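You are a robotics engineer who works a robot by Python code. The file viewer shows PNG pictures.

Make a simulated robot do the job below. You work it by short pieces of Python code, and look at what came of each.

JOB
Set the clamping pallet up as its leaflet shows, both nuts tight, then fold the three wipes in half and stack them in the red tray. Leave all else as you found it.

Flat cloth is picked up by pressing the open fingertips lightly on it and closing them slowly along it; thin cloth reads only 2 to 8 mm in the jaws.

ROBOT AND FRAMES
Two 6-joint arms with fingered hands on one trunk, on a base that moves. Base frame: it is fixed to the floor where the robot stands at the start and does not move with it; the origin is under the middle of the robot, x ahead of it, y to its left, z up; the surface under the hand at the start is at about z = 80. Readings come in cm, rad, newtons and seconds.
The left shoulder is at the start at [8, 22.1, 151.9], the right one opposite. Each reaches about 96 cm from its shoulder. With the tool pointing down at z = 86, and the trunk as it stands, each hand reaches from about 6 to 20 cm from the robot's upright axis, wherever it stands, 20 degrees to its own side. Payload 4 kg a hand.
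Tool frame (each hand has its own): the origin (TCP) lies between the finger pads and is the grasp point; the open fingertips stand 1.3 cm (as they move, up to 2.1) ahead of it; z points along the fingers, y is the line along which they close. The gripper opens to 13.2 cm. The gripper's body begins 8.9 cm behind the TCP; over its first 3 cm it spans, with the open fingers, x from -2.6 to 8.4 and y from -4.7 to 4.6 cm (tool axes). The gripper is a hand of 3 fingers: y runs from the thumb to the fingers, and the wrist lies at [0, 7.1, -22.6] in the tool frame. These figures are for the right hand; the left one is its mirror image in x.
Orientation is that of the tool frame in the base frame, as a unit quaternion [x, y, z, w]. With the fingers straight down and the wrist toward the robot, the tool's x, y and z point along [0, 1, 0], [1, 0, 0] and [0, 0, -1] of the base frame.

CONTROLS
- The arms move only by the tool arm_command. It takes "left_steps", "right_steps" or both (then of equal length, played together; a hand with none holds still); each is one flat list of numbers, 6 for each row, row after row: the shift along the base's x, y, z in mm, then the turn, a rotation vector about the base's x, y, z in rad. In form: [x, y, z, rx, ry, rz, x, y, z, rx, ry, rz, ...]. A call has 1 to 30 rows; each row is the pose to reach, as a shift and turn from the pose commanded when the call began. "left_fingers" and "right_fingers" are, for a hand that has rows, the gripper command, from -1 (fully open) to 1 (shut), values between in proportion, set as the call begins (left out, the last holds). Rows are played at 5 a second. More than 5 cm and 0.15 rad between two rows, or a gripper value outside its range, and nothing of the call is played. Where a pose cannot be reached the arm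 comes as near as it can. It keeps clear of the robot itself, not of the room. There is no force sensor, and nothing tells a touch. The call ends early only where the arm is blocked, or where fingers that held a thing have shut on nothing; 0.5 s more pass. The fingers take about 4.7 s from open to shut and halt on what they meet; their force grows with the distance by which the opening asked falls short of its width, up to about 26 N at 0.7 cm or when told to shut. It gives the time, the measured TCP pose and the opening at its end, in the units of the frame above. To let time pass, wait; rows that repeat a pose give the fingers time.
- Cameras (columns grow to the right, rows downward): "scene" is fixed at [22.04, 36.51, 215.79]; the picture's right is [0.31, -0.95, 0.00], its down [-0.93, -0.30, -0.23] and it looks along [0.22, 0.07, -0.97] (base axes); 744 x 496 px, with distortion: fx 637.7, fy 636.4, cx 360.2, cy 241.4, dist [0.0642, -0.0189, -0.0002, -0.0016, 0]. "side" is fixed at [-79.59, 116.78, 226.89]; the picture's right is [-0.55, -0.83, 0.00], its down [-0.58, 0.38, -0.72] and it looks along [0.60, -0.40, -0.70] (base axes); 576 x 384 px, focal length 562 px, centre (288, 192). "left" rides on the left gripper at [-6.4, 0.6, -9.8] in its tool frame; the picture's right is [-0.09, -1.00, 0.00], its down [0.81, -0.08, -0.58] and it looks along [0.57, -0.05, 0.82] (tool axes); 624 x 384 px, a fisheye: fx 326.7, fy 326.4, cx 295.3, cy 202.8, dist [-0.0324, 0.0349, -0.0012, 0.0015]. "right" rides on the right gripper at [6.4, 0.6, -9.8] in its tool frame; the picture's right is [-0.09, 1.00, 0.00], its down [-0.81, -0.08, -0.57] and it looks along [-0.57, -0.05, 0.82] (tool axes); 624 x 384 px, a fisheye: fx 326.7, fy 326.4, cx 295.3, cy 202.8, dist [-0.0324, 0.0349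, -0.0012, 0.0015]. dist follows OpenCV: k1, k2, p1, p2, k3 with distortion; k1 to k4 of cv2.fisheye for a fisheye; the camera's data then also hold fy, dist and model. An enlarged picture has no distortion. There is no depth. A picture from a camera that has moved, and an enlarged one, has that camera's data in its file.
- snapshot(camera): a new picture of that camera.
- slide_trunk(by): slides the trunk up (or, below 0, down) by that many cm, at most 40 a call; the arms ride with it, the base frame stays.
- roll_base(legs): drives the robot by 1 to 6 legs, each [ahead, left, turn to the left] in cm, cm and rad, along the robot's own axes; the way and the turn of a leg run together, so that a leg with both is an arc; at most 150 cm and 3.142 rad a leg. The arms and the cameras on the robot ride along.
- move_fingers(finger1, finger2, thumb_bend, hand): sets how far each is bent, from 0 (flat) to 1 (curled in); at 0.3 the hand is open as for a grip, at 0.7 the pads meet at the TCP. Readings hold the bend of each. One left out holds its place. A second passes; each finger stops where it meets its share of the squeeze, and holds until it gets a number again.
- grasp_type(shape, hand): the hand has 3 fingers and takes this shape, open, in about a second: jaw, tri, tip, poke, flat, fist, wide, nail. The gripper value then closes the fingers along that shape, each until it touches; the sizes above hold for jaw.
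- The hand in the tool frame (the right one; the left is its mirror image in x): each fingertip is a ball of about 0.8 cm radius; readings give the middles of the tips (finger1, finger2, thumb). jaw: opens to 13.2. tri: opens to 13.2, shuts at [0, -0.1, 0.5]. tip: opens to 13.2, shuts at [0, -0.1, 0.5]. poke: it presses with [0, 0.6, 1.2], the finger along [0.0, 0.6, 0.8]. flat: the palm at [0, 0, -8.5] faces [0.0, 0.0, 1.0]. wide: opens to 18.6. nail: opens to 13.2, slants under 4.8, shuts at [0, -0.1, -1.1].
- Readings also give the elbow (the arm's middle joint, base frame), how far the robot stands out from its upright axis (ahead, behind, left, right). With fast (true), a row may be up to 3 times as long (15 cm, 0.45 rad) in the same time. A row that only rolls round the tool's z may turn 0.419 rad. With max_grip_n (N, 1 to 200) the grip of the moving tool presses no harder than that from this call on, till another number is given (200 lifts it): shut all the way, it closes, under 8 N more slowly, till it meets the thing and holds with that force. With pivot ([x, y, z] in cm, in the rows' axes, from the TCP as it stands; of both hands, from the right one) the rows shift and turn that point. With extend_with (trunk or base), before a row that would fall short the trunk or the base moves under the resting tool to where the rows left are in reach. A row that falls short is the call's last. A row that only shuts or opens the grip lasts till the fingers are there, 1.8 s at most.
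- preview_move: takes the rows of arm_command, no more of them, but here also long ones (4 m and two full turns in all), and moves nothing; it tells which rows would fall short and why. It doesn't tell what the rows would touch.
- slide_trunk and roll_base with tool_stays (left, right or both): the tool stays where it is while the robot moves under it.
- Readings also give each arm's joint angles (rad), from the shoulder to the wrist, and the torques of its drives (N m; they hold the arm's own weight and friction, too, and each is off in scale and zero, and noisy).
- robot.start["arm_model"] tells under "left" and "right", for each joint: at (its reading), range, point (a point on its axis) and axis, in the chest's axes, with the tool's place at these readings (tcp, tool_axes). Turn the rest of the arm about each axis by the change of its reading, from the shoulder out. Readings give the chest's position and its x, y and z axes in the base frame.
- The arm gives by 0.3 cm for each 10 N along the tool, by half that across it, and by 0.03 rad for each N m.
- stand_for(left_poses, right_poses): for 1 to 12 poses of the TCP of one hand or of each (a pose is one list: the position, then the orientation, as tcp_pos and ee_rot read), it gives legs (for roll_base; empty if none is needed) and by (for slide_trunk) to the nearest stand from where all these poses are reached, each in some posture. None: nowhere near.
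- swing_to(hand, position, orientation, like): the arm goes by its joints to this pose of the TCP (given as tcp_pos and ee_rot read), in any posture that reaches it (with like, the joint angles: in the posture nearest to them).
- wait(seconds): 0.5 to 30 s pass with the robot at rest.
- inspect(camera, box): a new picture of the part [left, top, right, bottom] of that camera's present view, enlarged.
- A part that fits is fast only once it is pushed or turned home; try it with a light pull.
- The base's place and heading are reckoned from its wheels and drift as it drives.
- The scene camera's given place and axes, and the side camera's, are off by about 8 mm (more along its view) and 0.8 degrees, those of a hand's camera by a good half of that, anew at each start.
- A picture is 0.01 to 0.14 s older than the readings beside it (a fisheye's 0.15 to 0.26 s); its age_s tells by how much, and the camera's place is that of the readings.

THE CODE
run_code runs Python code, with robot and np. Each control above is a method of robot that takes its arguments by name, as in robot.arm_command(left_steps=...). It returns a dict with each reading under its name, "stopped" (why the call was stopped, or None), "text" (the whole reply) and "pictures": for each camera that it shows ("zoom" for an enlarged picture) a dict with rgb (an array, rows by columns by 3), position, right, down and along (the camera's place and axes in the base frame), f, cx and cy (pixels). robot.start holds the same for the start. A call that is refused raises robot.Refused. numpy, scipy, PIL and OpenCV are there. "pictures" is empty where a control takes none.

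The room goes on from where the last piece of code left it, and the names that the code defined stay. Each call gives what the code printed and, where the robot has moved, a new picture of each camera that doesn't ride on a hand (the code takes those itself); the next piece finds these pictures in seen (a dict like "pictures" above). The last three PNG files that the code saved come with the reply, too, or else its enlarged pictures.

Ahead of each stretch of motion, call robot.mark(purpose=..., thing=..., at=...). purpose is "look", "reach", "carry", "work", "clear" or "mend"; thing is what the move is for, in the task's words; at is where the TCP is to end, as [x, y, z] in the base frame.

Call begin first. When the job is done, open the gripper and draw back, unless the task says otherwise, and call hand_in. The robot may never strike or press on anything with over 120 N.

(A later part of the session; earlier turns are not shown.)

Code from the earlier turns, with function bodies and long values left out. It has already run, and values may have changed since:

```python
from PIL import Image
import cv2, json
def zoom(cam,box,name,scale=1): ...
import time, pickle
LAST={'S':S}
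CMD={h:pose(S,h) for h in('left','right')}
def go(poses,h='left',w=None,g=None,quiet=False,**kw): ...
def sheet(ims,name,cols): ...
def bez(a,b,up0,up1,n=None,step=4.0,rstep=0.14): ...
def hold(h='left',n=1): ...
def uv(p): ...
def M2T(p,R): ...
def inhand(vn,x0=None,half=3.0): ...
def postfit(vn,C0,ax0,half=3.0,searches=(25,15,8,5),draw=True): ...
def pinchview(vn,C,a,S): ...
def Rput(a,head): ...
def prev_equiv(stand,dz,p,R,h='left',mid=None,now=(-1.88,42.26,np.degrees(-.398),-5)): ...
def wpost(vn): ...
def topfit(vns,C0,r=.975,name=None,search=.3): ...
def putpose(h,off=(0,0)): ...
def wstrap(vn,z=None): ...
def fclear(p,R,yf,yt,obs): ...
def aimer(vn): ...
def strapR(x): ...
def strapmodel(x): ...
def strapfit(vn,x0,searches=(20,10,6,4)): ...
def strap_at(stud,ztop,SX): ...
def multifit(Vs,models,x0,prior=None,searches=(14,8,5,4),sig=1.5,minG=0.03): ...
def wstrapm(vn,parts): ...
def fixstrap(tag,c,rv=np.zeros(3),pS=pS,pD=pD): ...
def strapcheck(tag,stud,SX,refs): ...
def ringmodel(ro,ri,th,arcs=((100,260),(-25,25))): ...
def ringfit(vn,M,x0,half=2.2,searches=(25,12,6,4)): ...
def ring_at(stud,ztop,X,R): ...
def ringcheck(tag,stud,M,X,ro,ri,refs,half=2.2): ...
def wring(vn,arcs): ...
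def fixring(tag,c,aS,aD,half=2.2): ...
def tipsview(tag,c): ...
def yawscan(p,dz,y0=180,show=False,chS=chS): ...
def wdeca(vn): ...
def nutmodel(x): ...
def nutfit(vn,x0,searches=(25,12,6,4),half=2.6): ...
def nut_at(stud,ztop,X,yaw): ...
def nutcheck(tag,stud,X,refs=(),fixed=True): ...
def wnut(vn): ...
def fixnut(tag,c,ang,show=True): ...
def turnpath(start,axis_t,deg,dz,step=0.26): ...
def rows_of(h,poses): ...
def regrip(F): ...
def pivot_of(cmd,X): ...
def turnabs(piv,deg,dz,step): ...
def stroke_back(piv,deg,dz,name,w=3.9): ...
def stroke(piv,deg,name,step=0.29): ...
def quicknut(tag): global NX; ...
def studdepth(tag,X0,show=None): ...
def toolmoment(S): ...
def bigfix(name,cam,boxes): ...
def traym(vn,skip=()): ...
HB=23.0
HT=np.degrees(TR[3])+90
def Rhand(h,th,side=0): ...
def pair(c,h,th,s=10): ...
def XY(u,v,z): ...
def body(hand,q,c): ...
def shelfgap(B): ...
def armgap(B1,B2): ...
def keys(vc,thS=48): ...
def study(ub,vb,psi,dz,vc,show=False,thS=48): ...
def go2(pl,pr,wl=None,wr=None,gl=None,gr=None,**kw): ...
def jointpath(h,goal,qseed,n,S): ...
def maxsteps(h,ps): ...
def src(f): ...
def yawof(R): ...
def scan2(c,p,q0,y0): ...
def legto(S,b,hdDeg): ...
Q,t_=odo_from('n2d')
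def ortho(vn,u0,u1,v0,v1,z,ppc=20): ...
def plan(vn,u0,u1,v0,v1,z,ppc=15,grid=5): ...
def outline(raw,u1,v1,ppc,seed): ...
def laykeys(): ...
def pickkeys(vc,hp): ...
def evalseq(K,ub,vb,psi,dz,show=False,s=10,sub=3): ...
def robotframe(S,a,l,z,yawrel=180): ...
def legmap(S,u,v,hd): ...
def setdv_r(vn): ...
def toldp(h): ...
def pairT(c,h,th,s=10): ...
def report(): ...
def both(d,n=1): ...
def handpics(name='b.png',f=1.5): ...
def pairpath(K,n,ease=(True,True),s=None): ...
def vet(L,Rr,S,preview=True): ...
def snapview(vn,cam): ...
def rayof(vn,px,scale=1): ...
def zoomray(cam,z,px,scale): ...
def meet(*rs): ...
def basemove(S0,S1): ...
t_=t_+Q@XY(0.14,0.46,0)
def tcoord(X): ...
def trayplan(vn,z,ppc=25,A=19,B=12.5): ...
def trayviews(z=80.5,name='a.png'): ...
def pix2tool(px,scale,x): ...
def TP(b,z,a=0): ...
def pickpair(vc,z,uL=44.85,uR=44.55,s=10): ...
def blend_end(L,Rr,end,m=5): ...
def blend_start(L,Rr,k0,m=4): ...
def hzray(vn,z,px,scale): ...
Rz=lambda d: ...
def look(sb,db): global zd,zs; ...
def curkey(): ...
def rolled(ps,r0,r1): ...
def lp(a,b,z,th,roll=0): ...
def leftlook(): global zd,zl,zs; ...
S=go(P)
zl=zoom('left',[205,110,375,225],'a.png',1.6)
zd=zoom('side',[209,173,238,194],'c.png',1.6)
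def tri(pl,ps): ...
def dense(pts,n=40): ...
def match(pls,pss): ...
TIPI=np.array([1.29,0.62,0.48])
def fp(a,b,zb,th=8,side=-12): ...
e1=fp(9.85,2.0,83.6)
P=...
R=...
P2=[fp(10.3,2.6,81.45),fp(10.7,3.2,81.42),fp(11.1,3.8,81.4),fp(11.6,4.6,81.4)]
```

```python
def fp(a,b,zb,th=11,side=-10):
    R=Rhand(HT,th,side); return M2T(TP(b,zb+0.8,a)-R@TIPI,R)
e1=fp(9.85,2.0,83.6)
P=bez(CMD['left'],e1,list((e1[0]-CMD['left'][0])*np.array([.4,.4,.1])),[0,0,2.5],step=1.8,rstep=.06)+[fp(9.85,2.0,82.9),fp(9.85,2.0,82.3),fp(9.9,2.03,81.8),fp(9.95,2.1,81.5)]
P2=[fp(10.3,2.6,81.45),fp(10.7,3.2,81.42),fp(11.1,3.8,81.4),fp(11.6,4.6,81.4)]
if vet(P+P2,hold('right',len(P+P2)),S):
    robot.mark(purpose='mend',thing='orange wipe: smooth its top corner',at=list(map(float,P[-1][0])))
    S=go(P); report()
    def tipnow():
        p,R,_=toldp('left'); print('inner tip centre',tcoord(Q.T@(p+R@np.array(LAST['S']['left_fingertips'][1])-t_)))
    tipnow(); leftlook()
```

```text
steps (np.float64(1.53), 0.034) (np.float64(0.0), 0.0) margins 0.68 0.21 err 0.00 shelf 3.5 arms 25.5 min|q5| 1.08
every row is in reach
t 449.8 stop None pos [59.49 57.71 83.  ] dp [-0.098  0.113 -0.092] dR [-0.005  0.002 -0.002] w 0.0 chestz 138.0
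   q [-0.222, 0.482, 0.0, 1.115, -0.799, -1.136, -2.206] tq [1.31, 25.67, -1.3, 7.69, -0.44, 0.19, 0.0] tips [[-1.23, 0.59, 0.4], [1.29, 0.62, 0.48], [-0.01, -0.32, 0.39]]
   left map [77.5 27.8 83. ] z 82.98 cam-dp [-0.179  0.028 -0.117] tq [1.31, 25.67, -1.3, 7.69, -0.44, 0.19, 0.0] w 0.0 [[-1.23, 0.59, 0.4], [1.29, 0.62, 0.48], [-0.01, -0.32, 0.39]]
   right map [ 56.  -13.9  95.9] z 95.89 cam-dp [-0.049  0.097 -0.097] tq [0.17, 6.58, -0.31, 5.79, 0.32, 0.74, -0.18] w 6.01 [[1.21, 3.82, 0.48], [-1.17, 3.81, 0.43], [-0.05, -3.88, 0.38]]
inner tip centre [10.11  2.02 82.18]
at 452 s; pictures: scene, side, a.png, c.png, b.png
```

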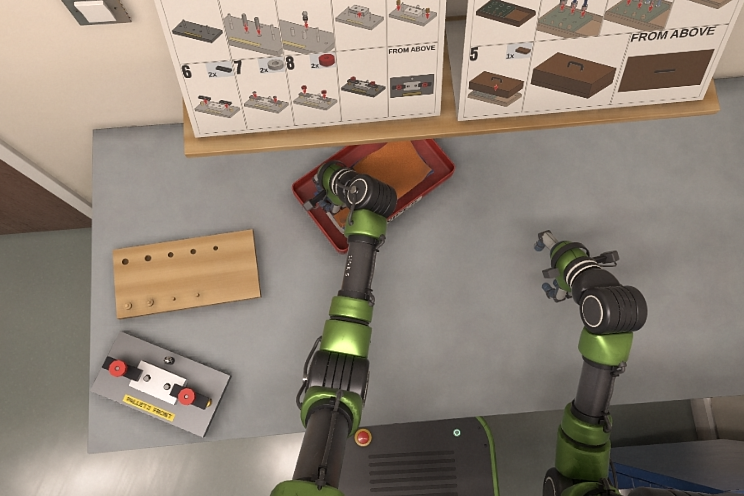

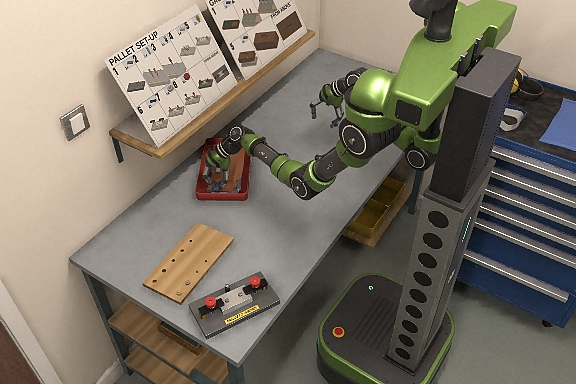

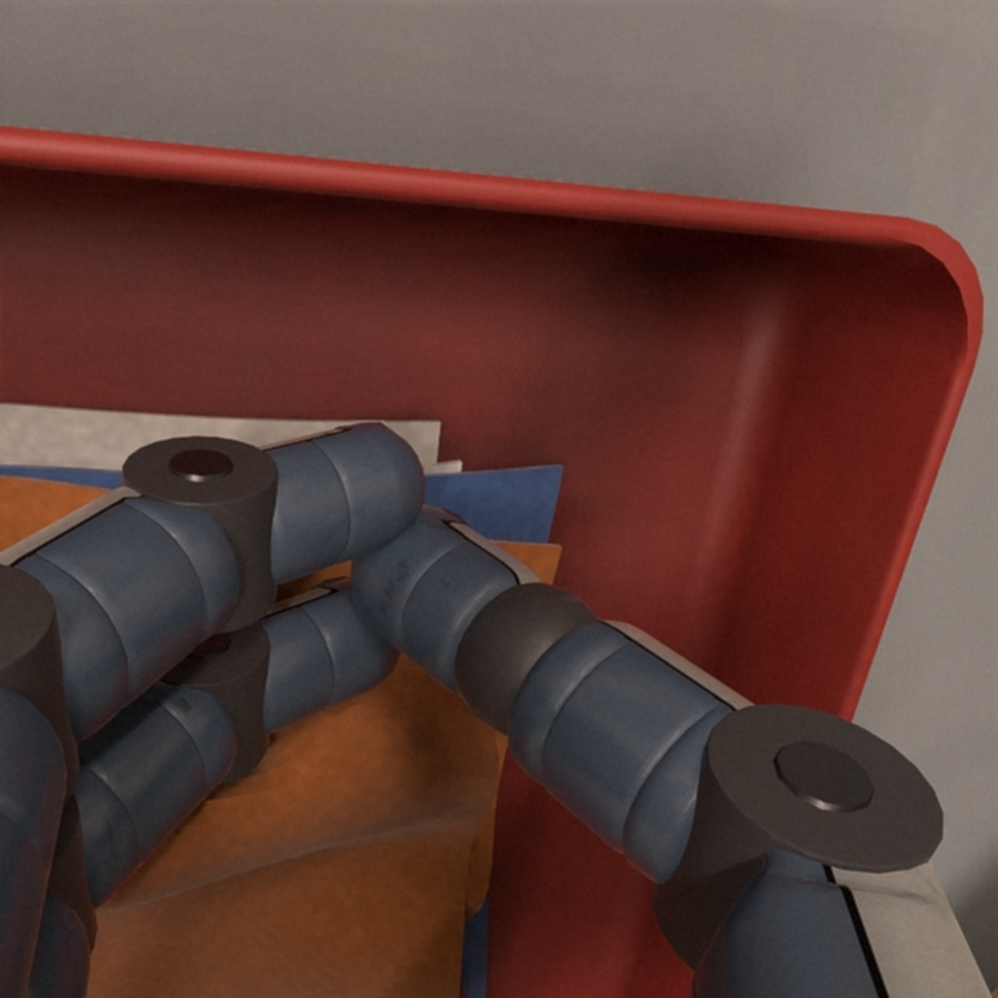

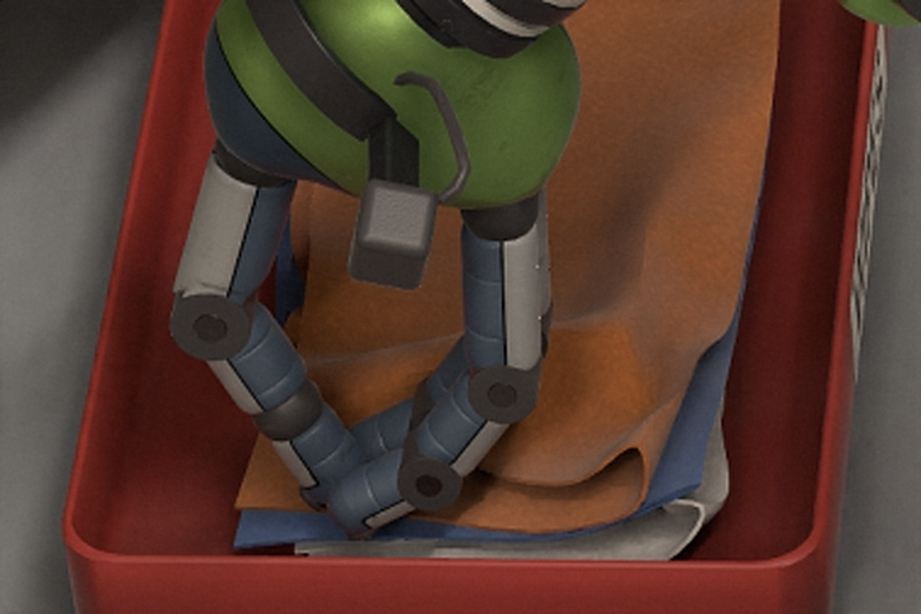

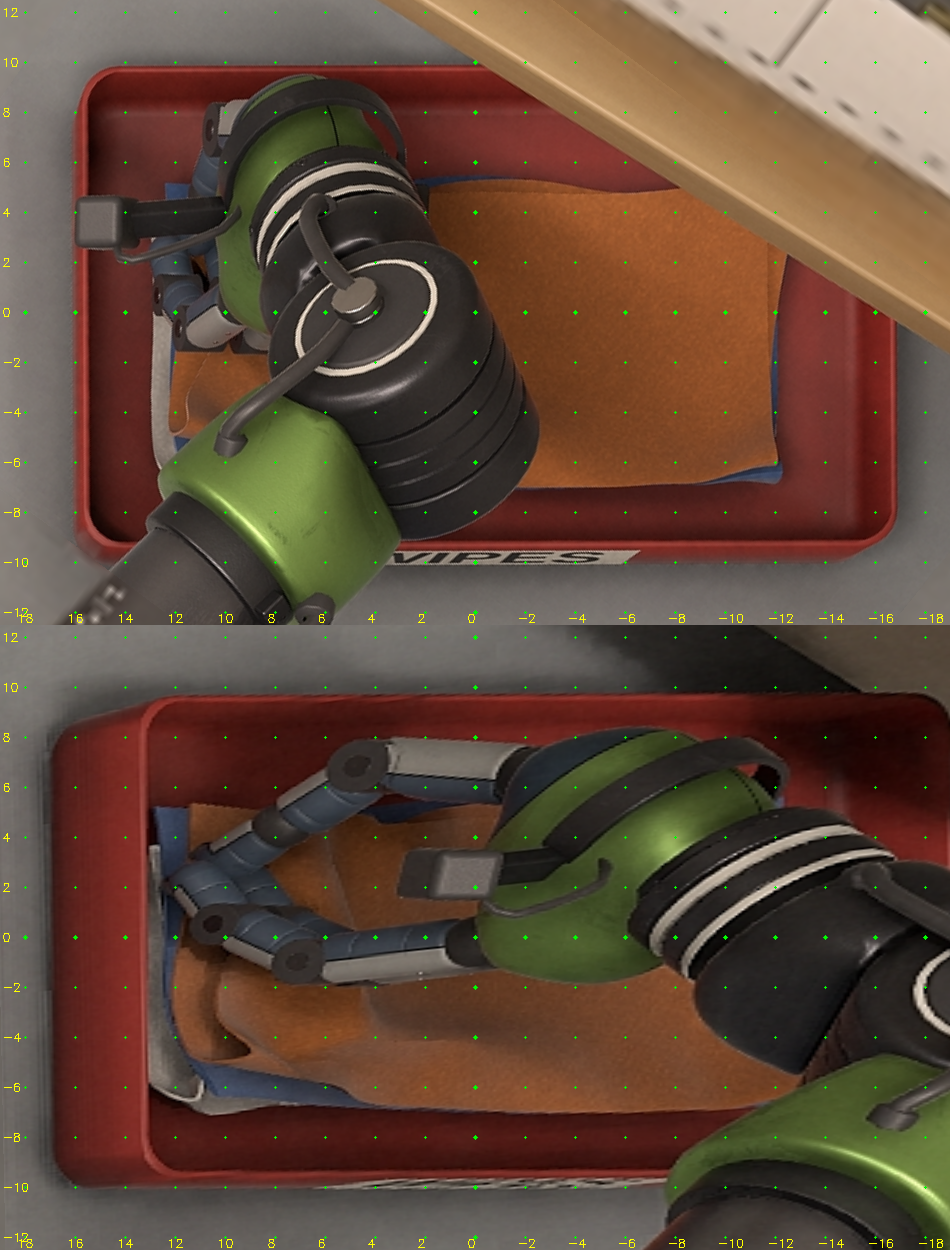

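```python
P2=[fp(10.2,2.45,81.48),fp(10.5,2.9,81.46),fp(10.85,3.35,81.44)]
robot.mark(purpose='mend',thing='orange wipe: smooth its top corner',at=list(map(float,P2[-1][0])))
S=go(P2); tipnow(); leftlook()
```

```text
t 452.8 stop None pos [59.48 59.23 82.94] dp [-0.069  0.093 -0.092] dR [-0.005  0.002 -0.002] w 0.0 chestz 138.0
   q [-0.194, 0.49, 0.0, 1.1, -0.791, -1.11, -2.222] tq [1.51, 26.05, -1.31, 8.22, -0.39, 0.18, -0.07] tips [[-1.23, 0.59, 0.4], [1.29, 0.62, 0.48], [-0.01, -0.32, 0.39]]
inner tip centre [10.98  3.28 82.13]
at 455 s; pictures: scene, side, a.png, c.png, b.png
```

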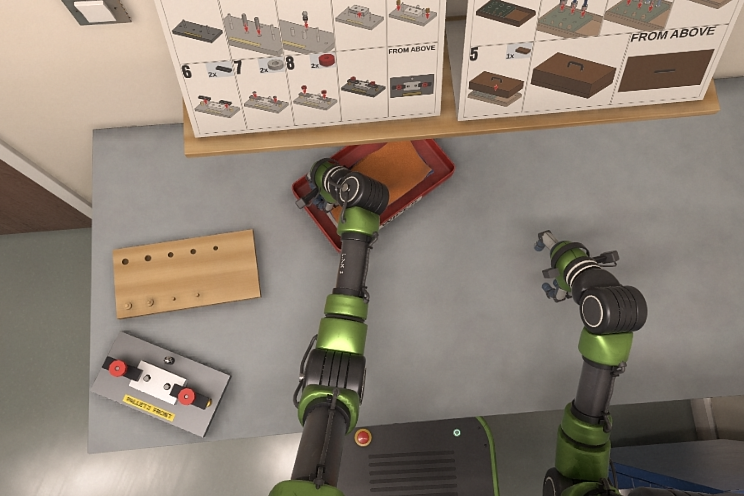

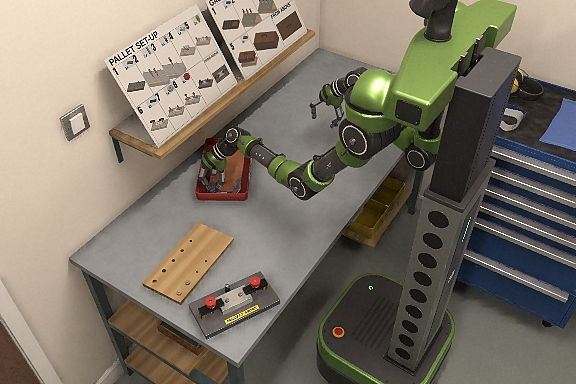

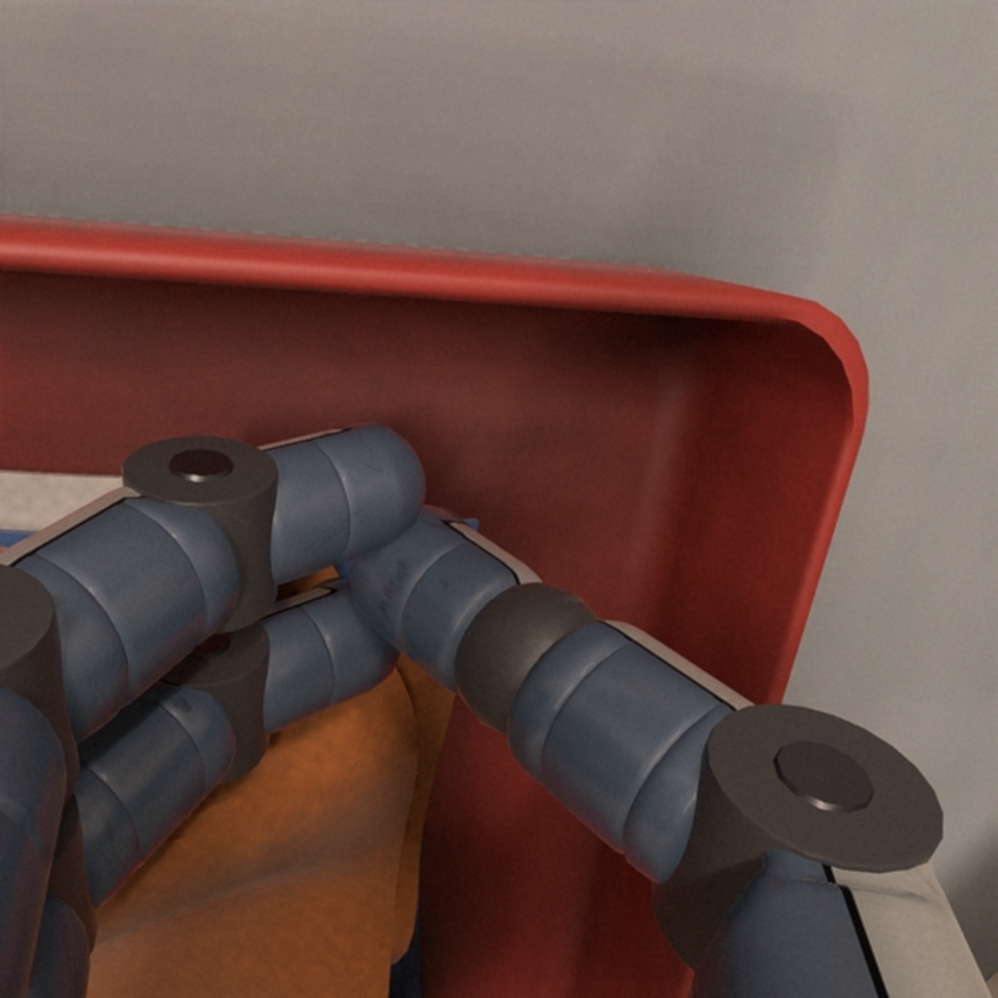

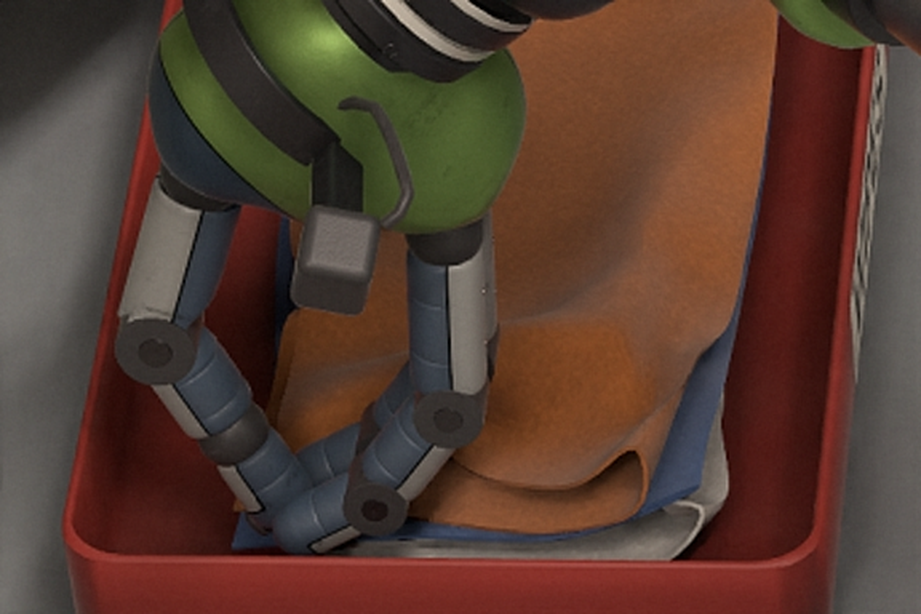

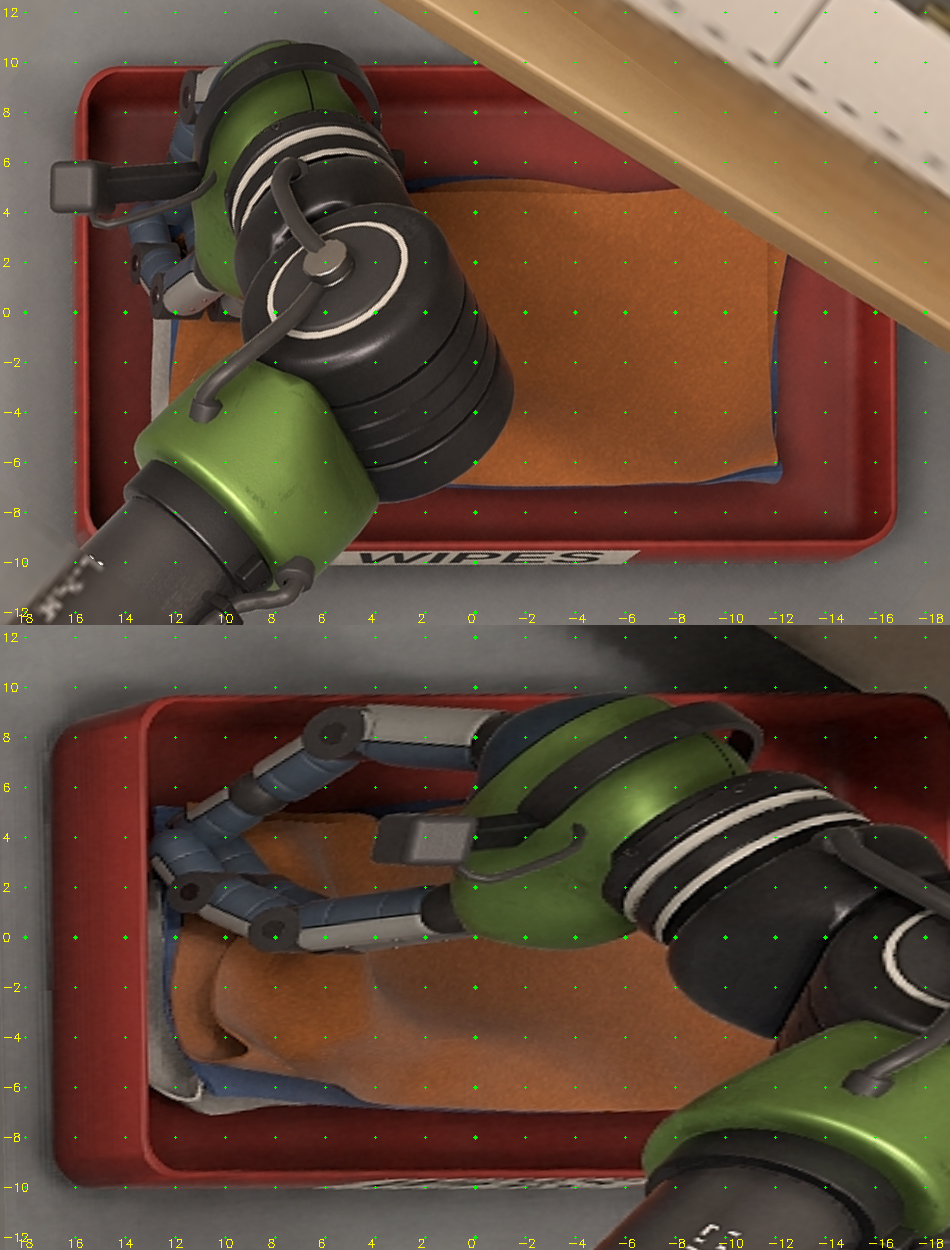

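```python
P2=[fp(11.05,3.8,81.43),fp(11.25,4.25,81.41),fp(11.45,4.7,81.39)]
robot.mark(purpose='mend',thing='orange wipe: smooth its top corner',at=list(map(float,P2[-1][0])))
if vet(P2,hold('right',3),S,preview=False) is None:
    S=go(P2); tipnow(); leftlook()
```

```text
steps (np.float64(0.49), 0.0) (np.float64(0.0), 0.0) margins 0.78 0.21 err 0.00 shelf 4.6 arms 28.4 min|q5| 1.07
t 455.7 stop None pos [59.79 60.65 82.87] dp [-0.025  0.06  -0.112] dR [-0.005  0.002 -0.002] w 0.0 chestz 138.0
   q [-0.169, 0.511, 0.0, 1.065, -0.787, -1.084, -2.229] tq [1.5, 26.51, -1.36, 8.31, -0.4, 0.15, -0.08] tips [[-1.23, 0.59, 0.4], [1.29, 0.62, 0.48], [-0.01, -0.32, 0.39]]
inner tip centre [11.53  4.62 82.08]
at 456 s; pictures: scene, side, a.png, c.png, b.png
```

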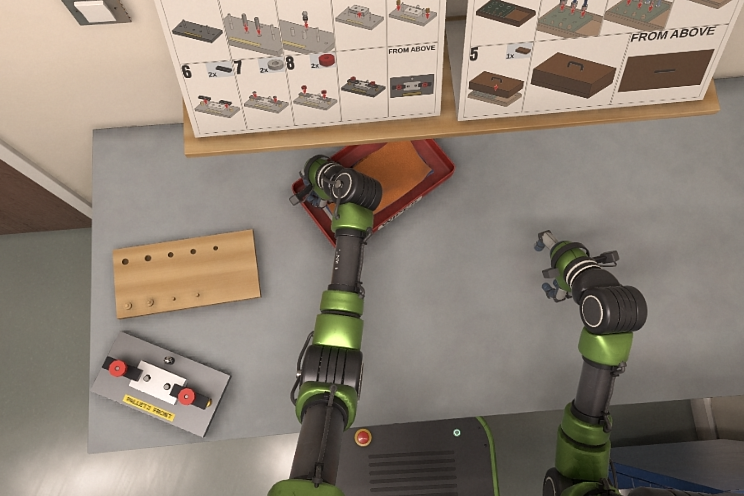

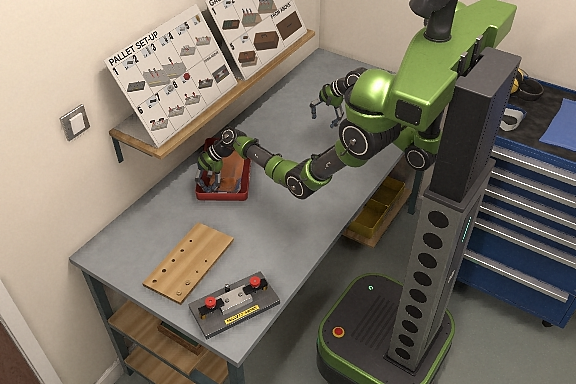

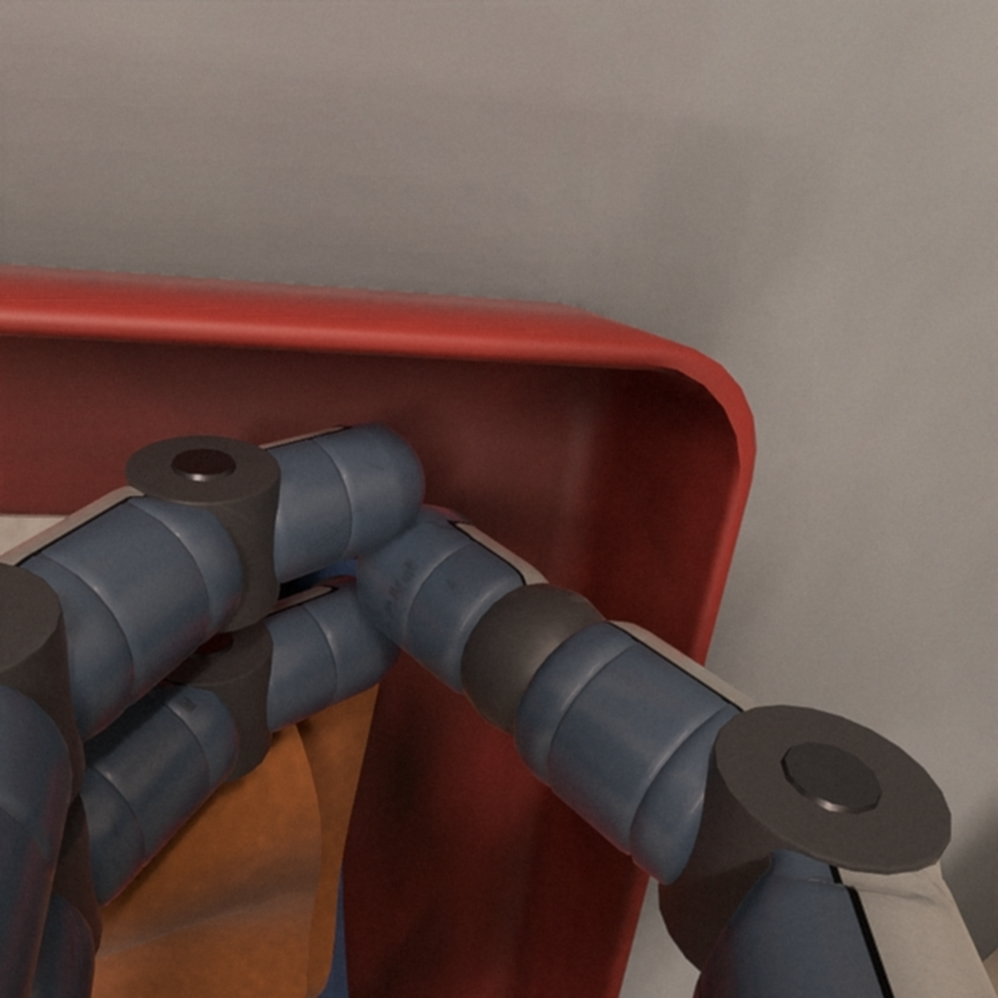

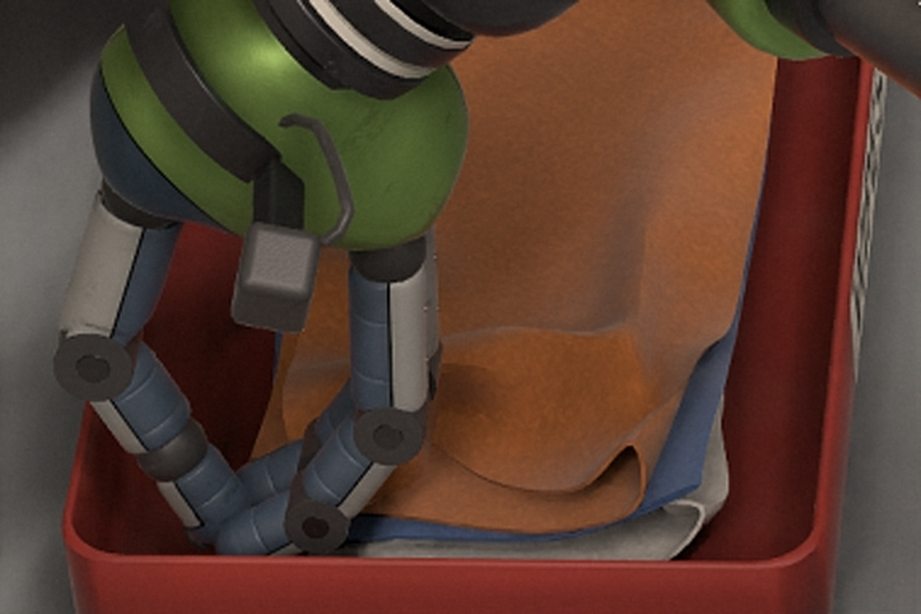

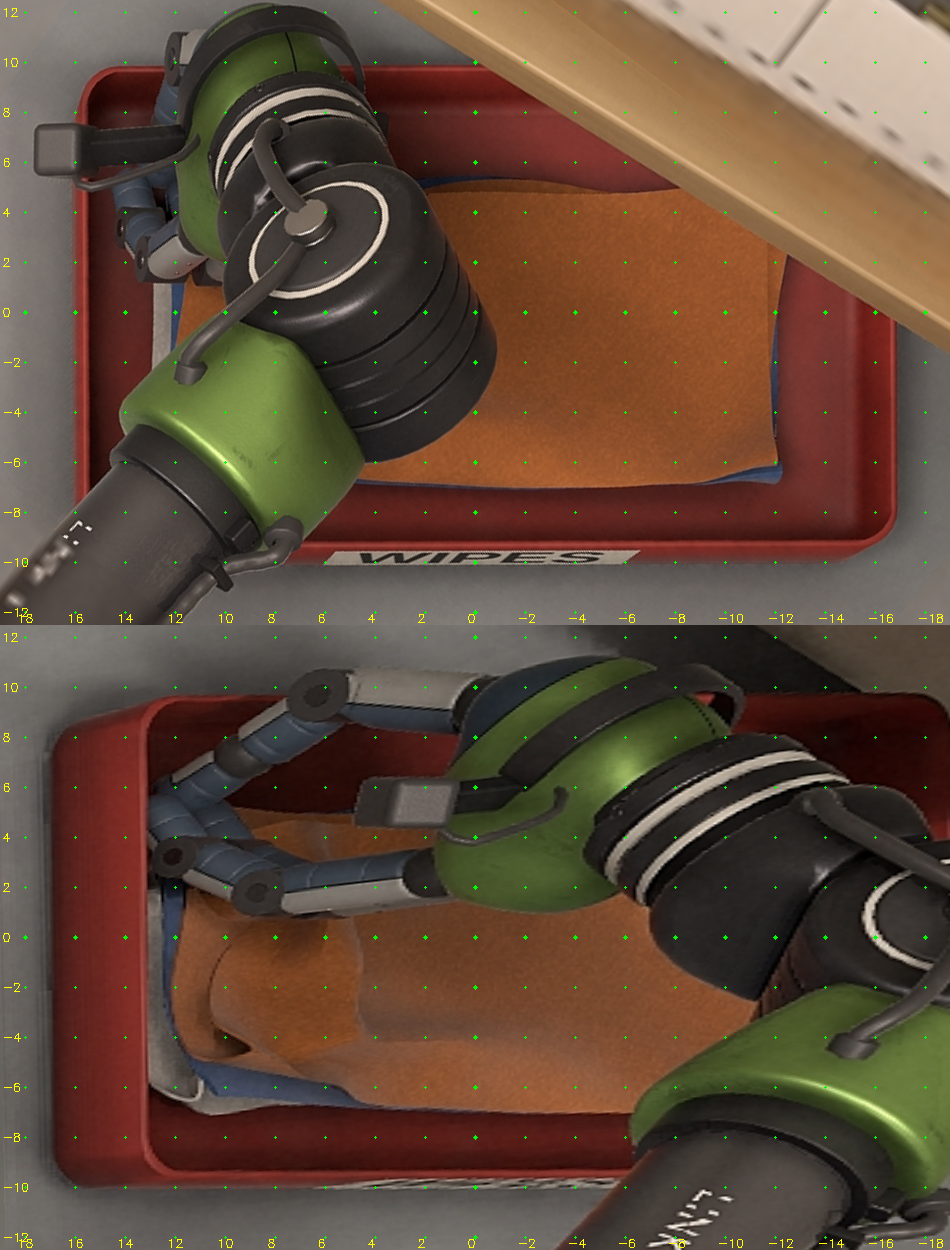

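```python
end=lp(13.0,-3.5,92.0,12)
P=bez(CMD['left'],end,[0,0,4.5],list(-(end[0]-CMD['left'][0])*np.array([.5,.5,0.15])),step=2.2)
if vet(P,hold('right',len(P)),S):
    robot.mark(purpose='clear',thing='orange wipe',at=list(map(float,end[0])))
    S=go(P,w=6); time.sleep(.5); snapview('hl','left'); zl=zoom('left',[205,120,405,300],'a.png',1.6); zd=zoom('side',[209,173,238,194],'c.png',1.6); trayviews(81.4,'b.png')
```

```text
steps (np.float64(2.01), 0.026) (np.float64(0.0), 0.0) margins 0.63 0.21 err 0.00 shelf 3.2 arms 25.6 min|q5| 1.10
every row is in reach
t 458.5 stop None pos [54.57 53.73 91.9 ] dp [-0.053  0.1   -0.09 ] dR [ 0.003 -0.    -0.007] w 5.94 chestz 138.0
   q [-0.239, 0.262, 0.0, 1.709, -0.641, -1.309, -2.37] tq [0.64, 21.32, -1.36, 7.58, -0.39, 0.23, -0.02] tips [[-1.21, 3.79, 0.51], [1.23, 3.86, 0.52], [0.03, -3.9, 0.43]]
at 458 s; pictures: scene, side, a.png, c.png, b.png
```

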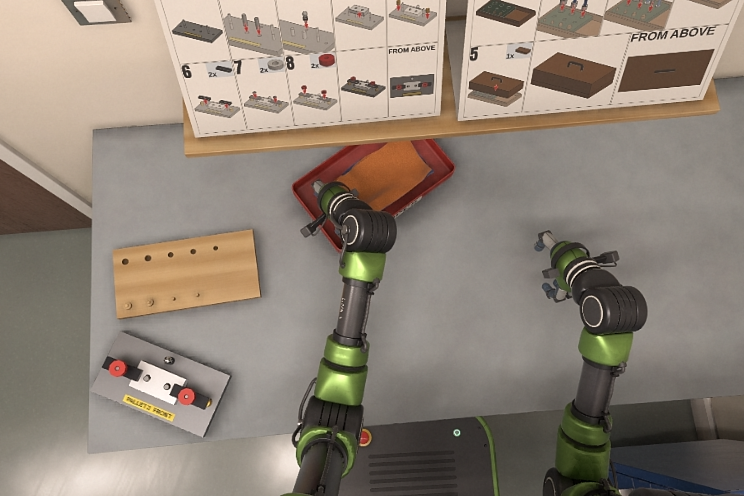

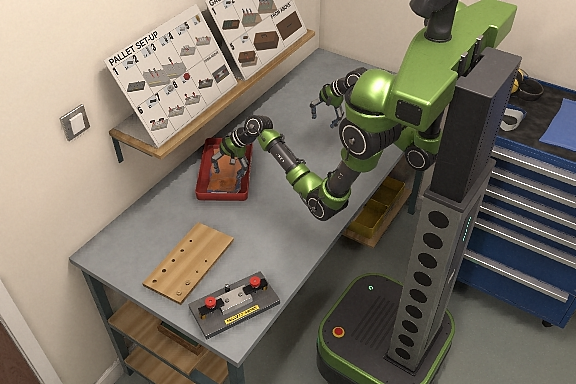

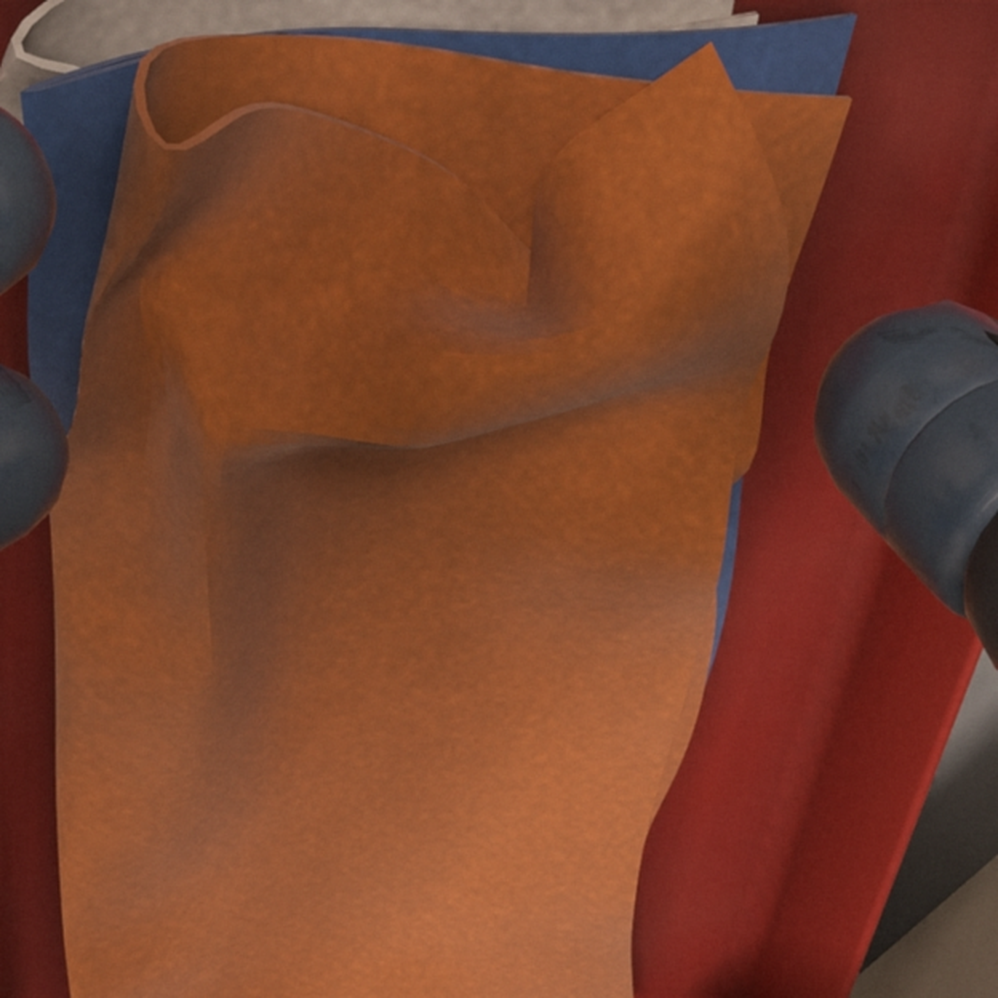

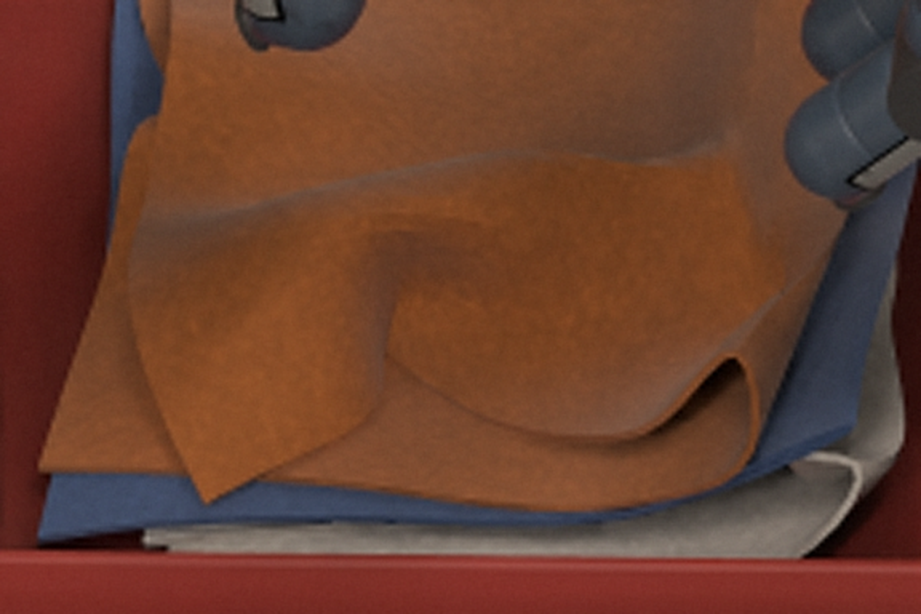

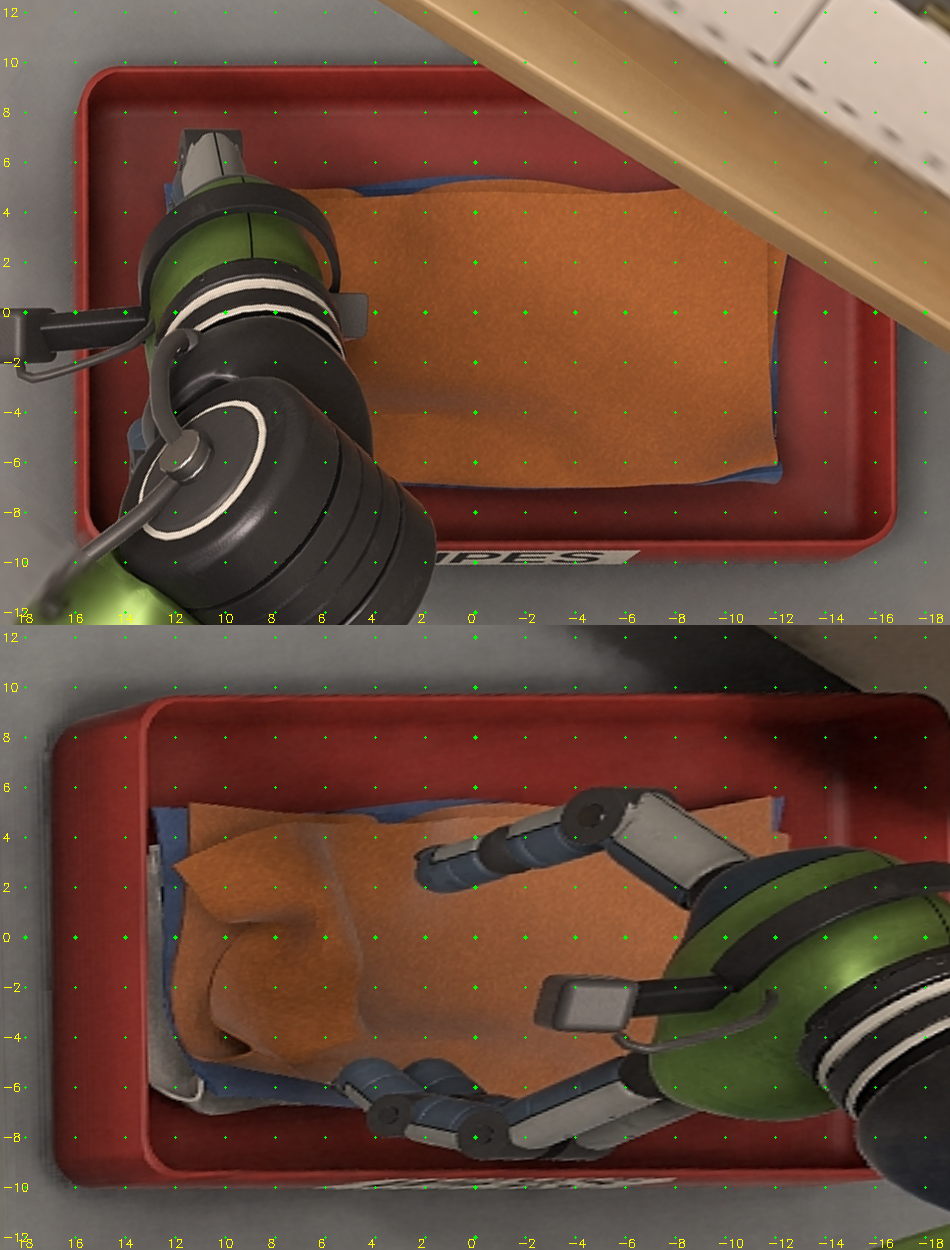

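```python
print('corner',tri((711,43),(207,502)),'lower',tri((851,96),(39,469)),'foldtop',tri((176,150),(735,355)))
end=M2T(XY(52,14,98),Rhand(HB+14,12))
P=bez(CMD['left'],end,list((end[0]-CMD['left'][0])*np.array([.2,.2,.5])),list(-(end[0]-CMD['left'][0])*np.array([.3,.3,0.1])),step=3.0)
if vet(P,hold('right',len(P)),S):
    robot.mark(purpose='clear',thing='wipes in the red tray',at=list(map(float,end[0])))
    S=go2(P,hold('right',len(P)),gl=-1,gr=-1); report(); time.sleep(.5); trayviews(81.4,'b.png')
```

```text
corner (array([12.02,  2.83, 81.31]), [0.05, 0.05]) lower (array([11.07,  5.42, 81.  ]), [0.05, 0.05]) foldtop (array([11.75, -4.99, 84.18]), [0.04, 0.04])
steps (np.float64(2.89), 0.034) (np.float64(0.0), 0.0) margins 0.31 0.21 err 0.00 shelf 7.5 arms 16.8 min|q5| 1.32
every row is in reach
t 461.2 left stop None pos [41.63 34.72 97.94] dp [-0.045  0.043 -0.05 ] dR [-0.006 -0.003 -0.005] w 13.04 chestz 138.0
   q [-0.693, -0.031, 0.0, 2.271, -0.703, -1.595, -2.433] tq [1.18, 11.32, -1.3, 7.27, -0.3, 0.34, -0.01] tips [[-1.2, 7.35, 0.49], [1.2, 7.42, 0.46], [0.04, -7.48, 0.38]]
t 461.2 right stop None pos [56.62 10.77 95.94] dp [-0.053  0.073 -0.05 ] dR [-0.001 -0.004 -0.003] w 13.1 chestz 138.0
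   q [0.138, -0.119, 0.0, 2.292, 0.33, -1.318, 2.791] tq [0.47, 6.88, 0.23, 6.73, 0.18, 0.7, -0.16] tips [[1.24, 7.37, 0.53], [-1.27, 7.43, 0.46], [0.02, -7.57, 0.4]]
   left map [51.9 14.  97.9] z 97.91 cam-dp [-0.138 -0.048 -0.075] tq [1.18, 11.32, -1.3, 7.27, -0.3, 0.34, -0.01] w 13.04 [[-1.2, 7.35, 0.49], [1.2, 7.42, 0.46], [0.04, -7.48, 0.38]]
   right map [ 56.  -13.9  95.9] z 95.89 cam-dp [-0.049  0.087 -0.097] tq [0.47, 6.88, 0.23, 6.73, 0.18, 0.7, -0.16] w 13.1 [[1.24, 7.37, 0.53], [-1.27, 7.43, 0.46], [0.02, -7.57, 0.4]]
at 461 s; pictures: scene, side, b.png
```

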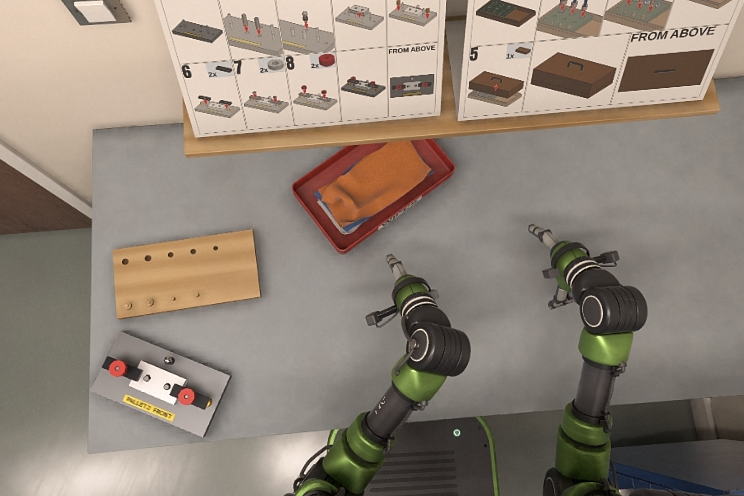

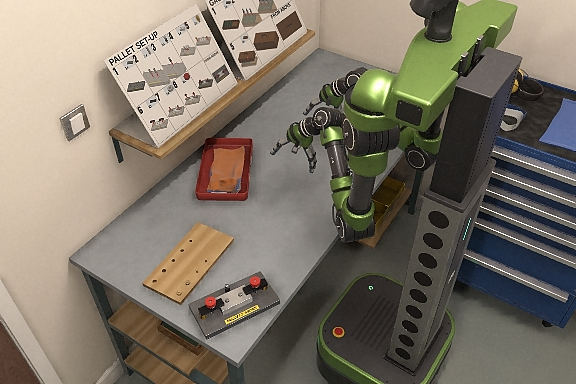

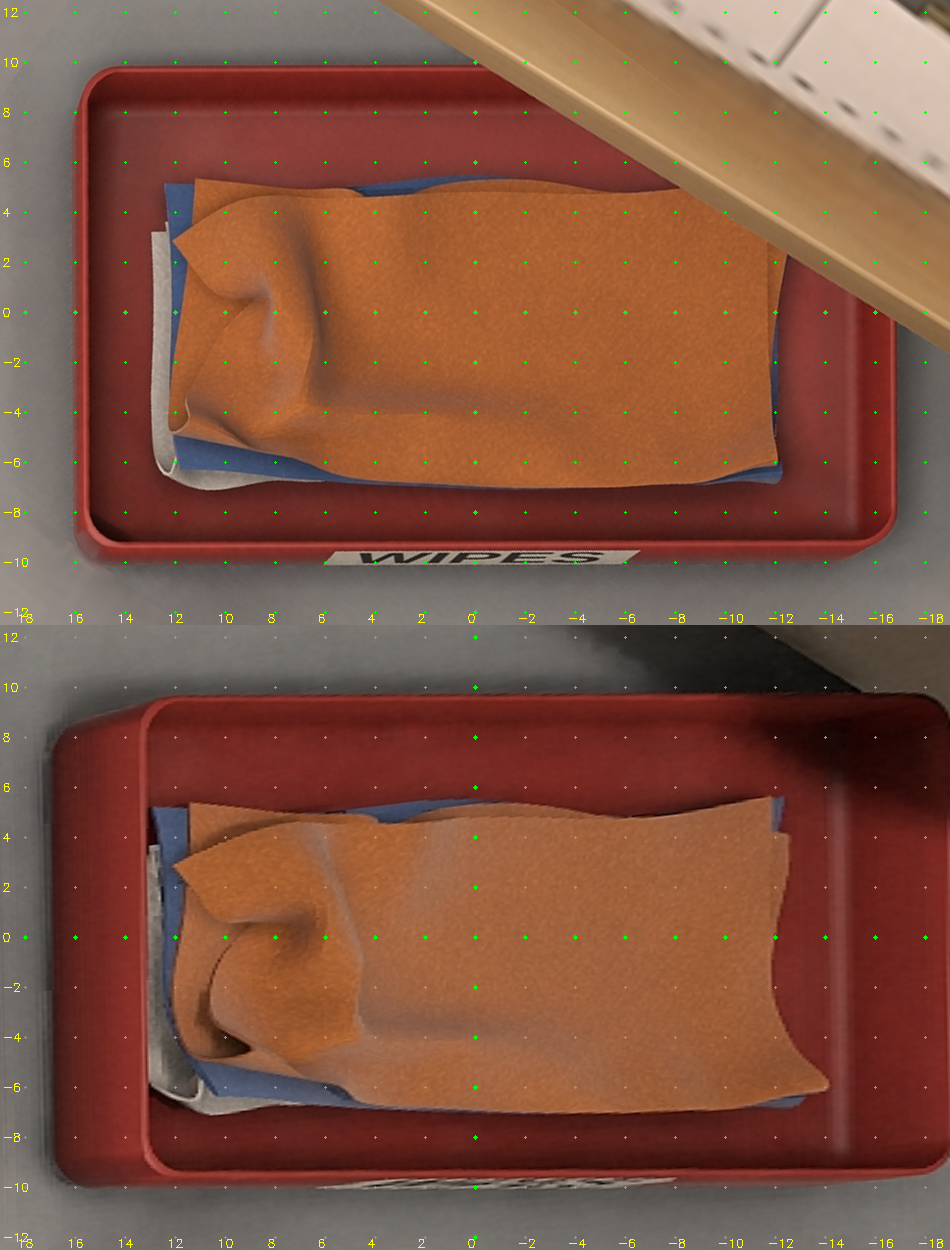

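```python
z1=robot.inspect(camera='scene',box=[80,320,245,445])['pictures']['zoom']['rgb']
z2=robot.inspect(camera='scene',box=[330,40,450,120])['pictures']['zoom']['rgb']
z3=robot.inspect(camera='side',box=[180,262,292,342])['pictures']['zoom']['rgb']
sheet([z1,z2],'a.png',1); Image.fromarray(cv2.resize(z3,None,fx=1.6,fy=1.6,interpolation=cv2.INTER_CUBIC)).save('c.png')
st=robot.start['pictures']
now={c:robot.snapshot(camera=c)['pictures'][c]['rgb'] for c in ('scene','side')}
sheet([st['scene']['rgb'],now['scene'],cv2.resize(st['side']['rgb'],(744,496)),cv2.resize(now['side'],(744,496))],'b.png',2)
```

```text
at 461 s; pictures: a.png, c.png, b.png
```

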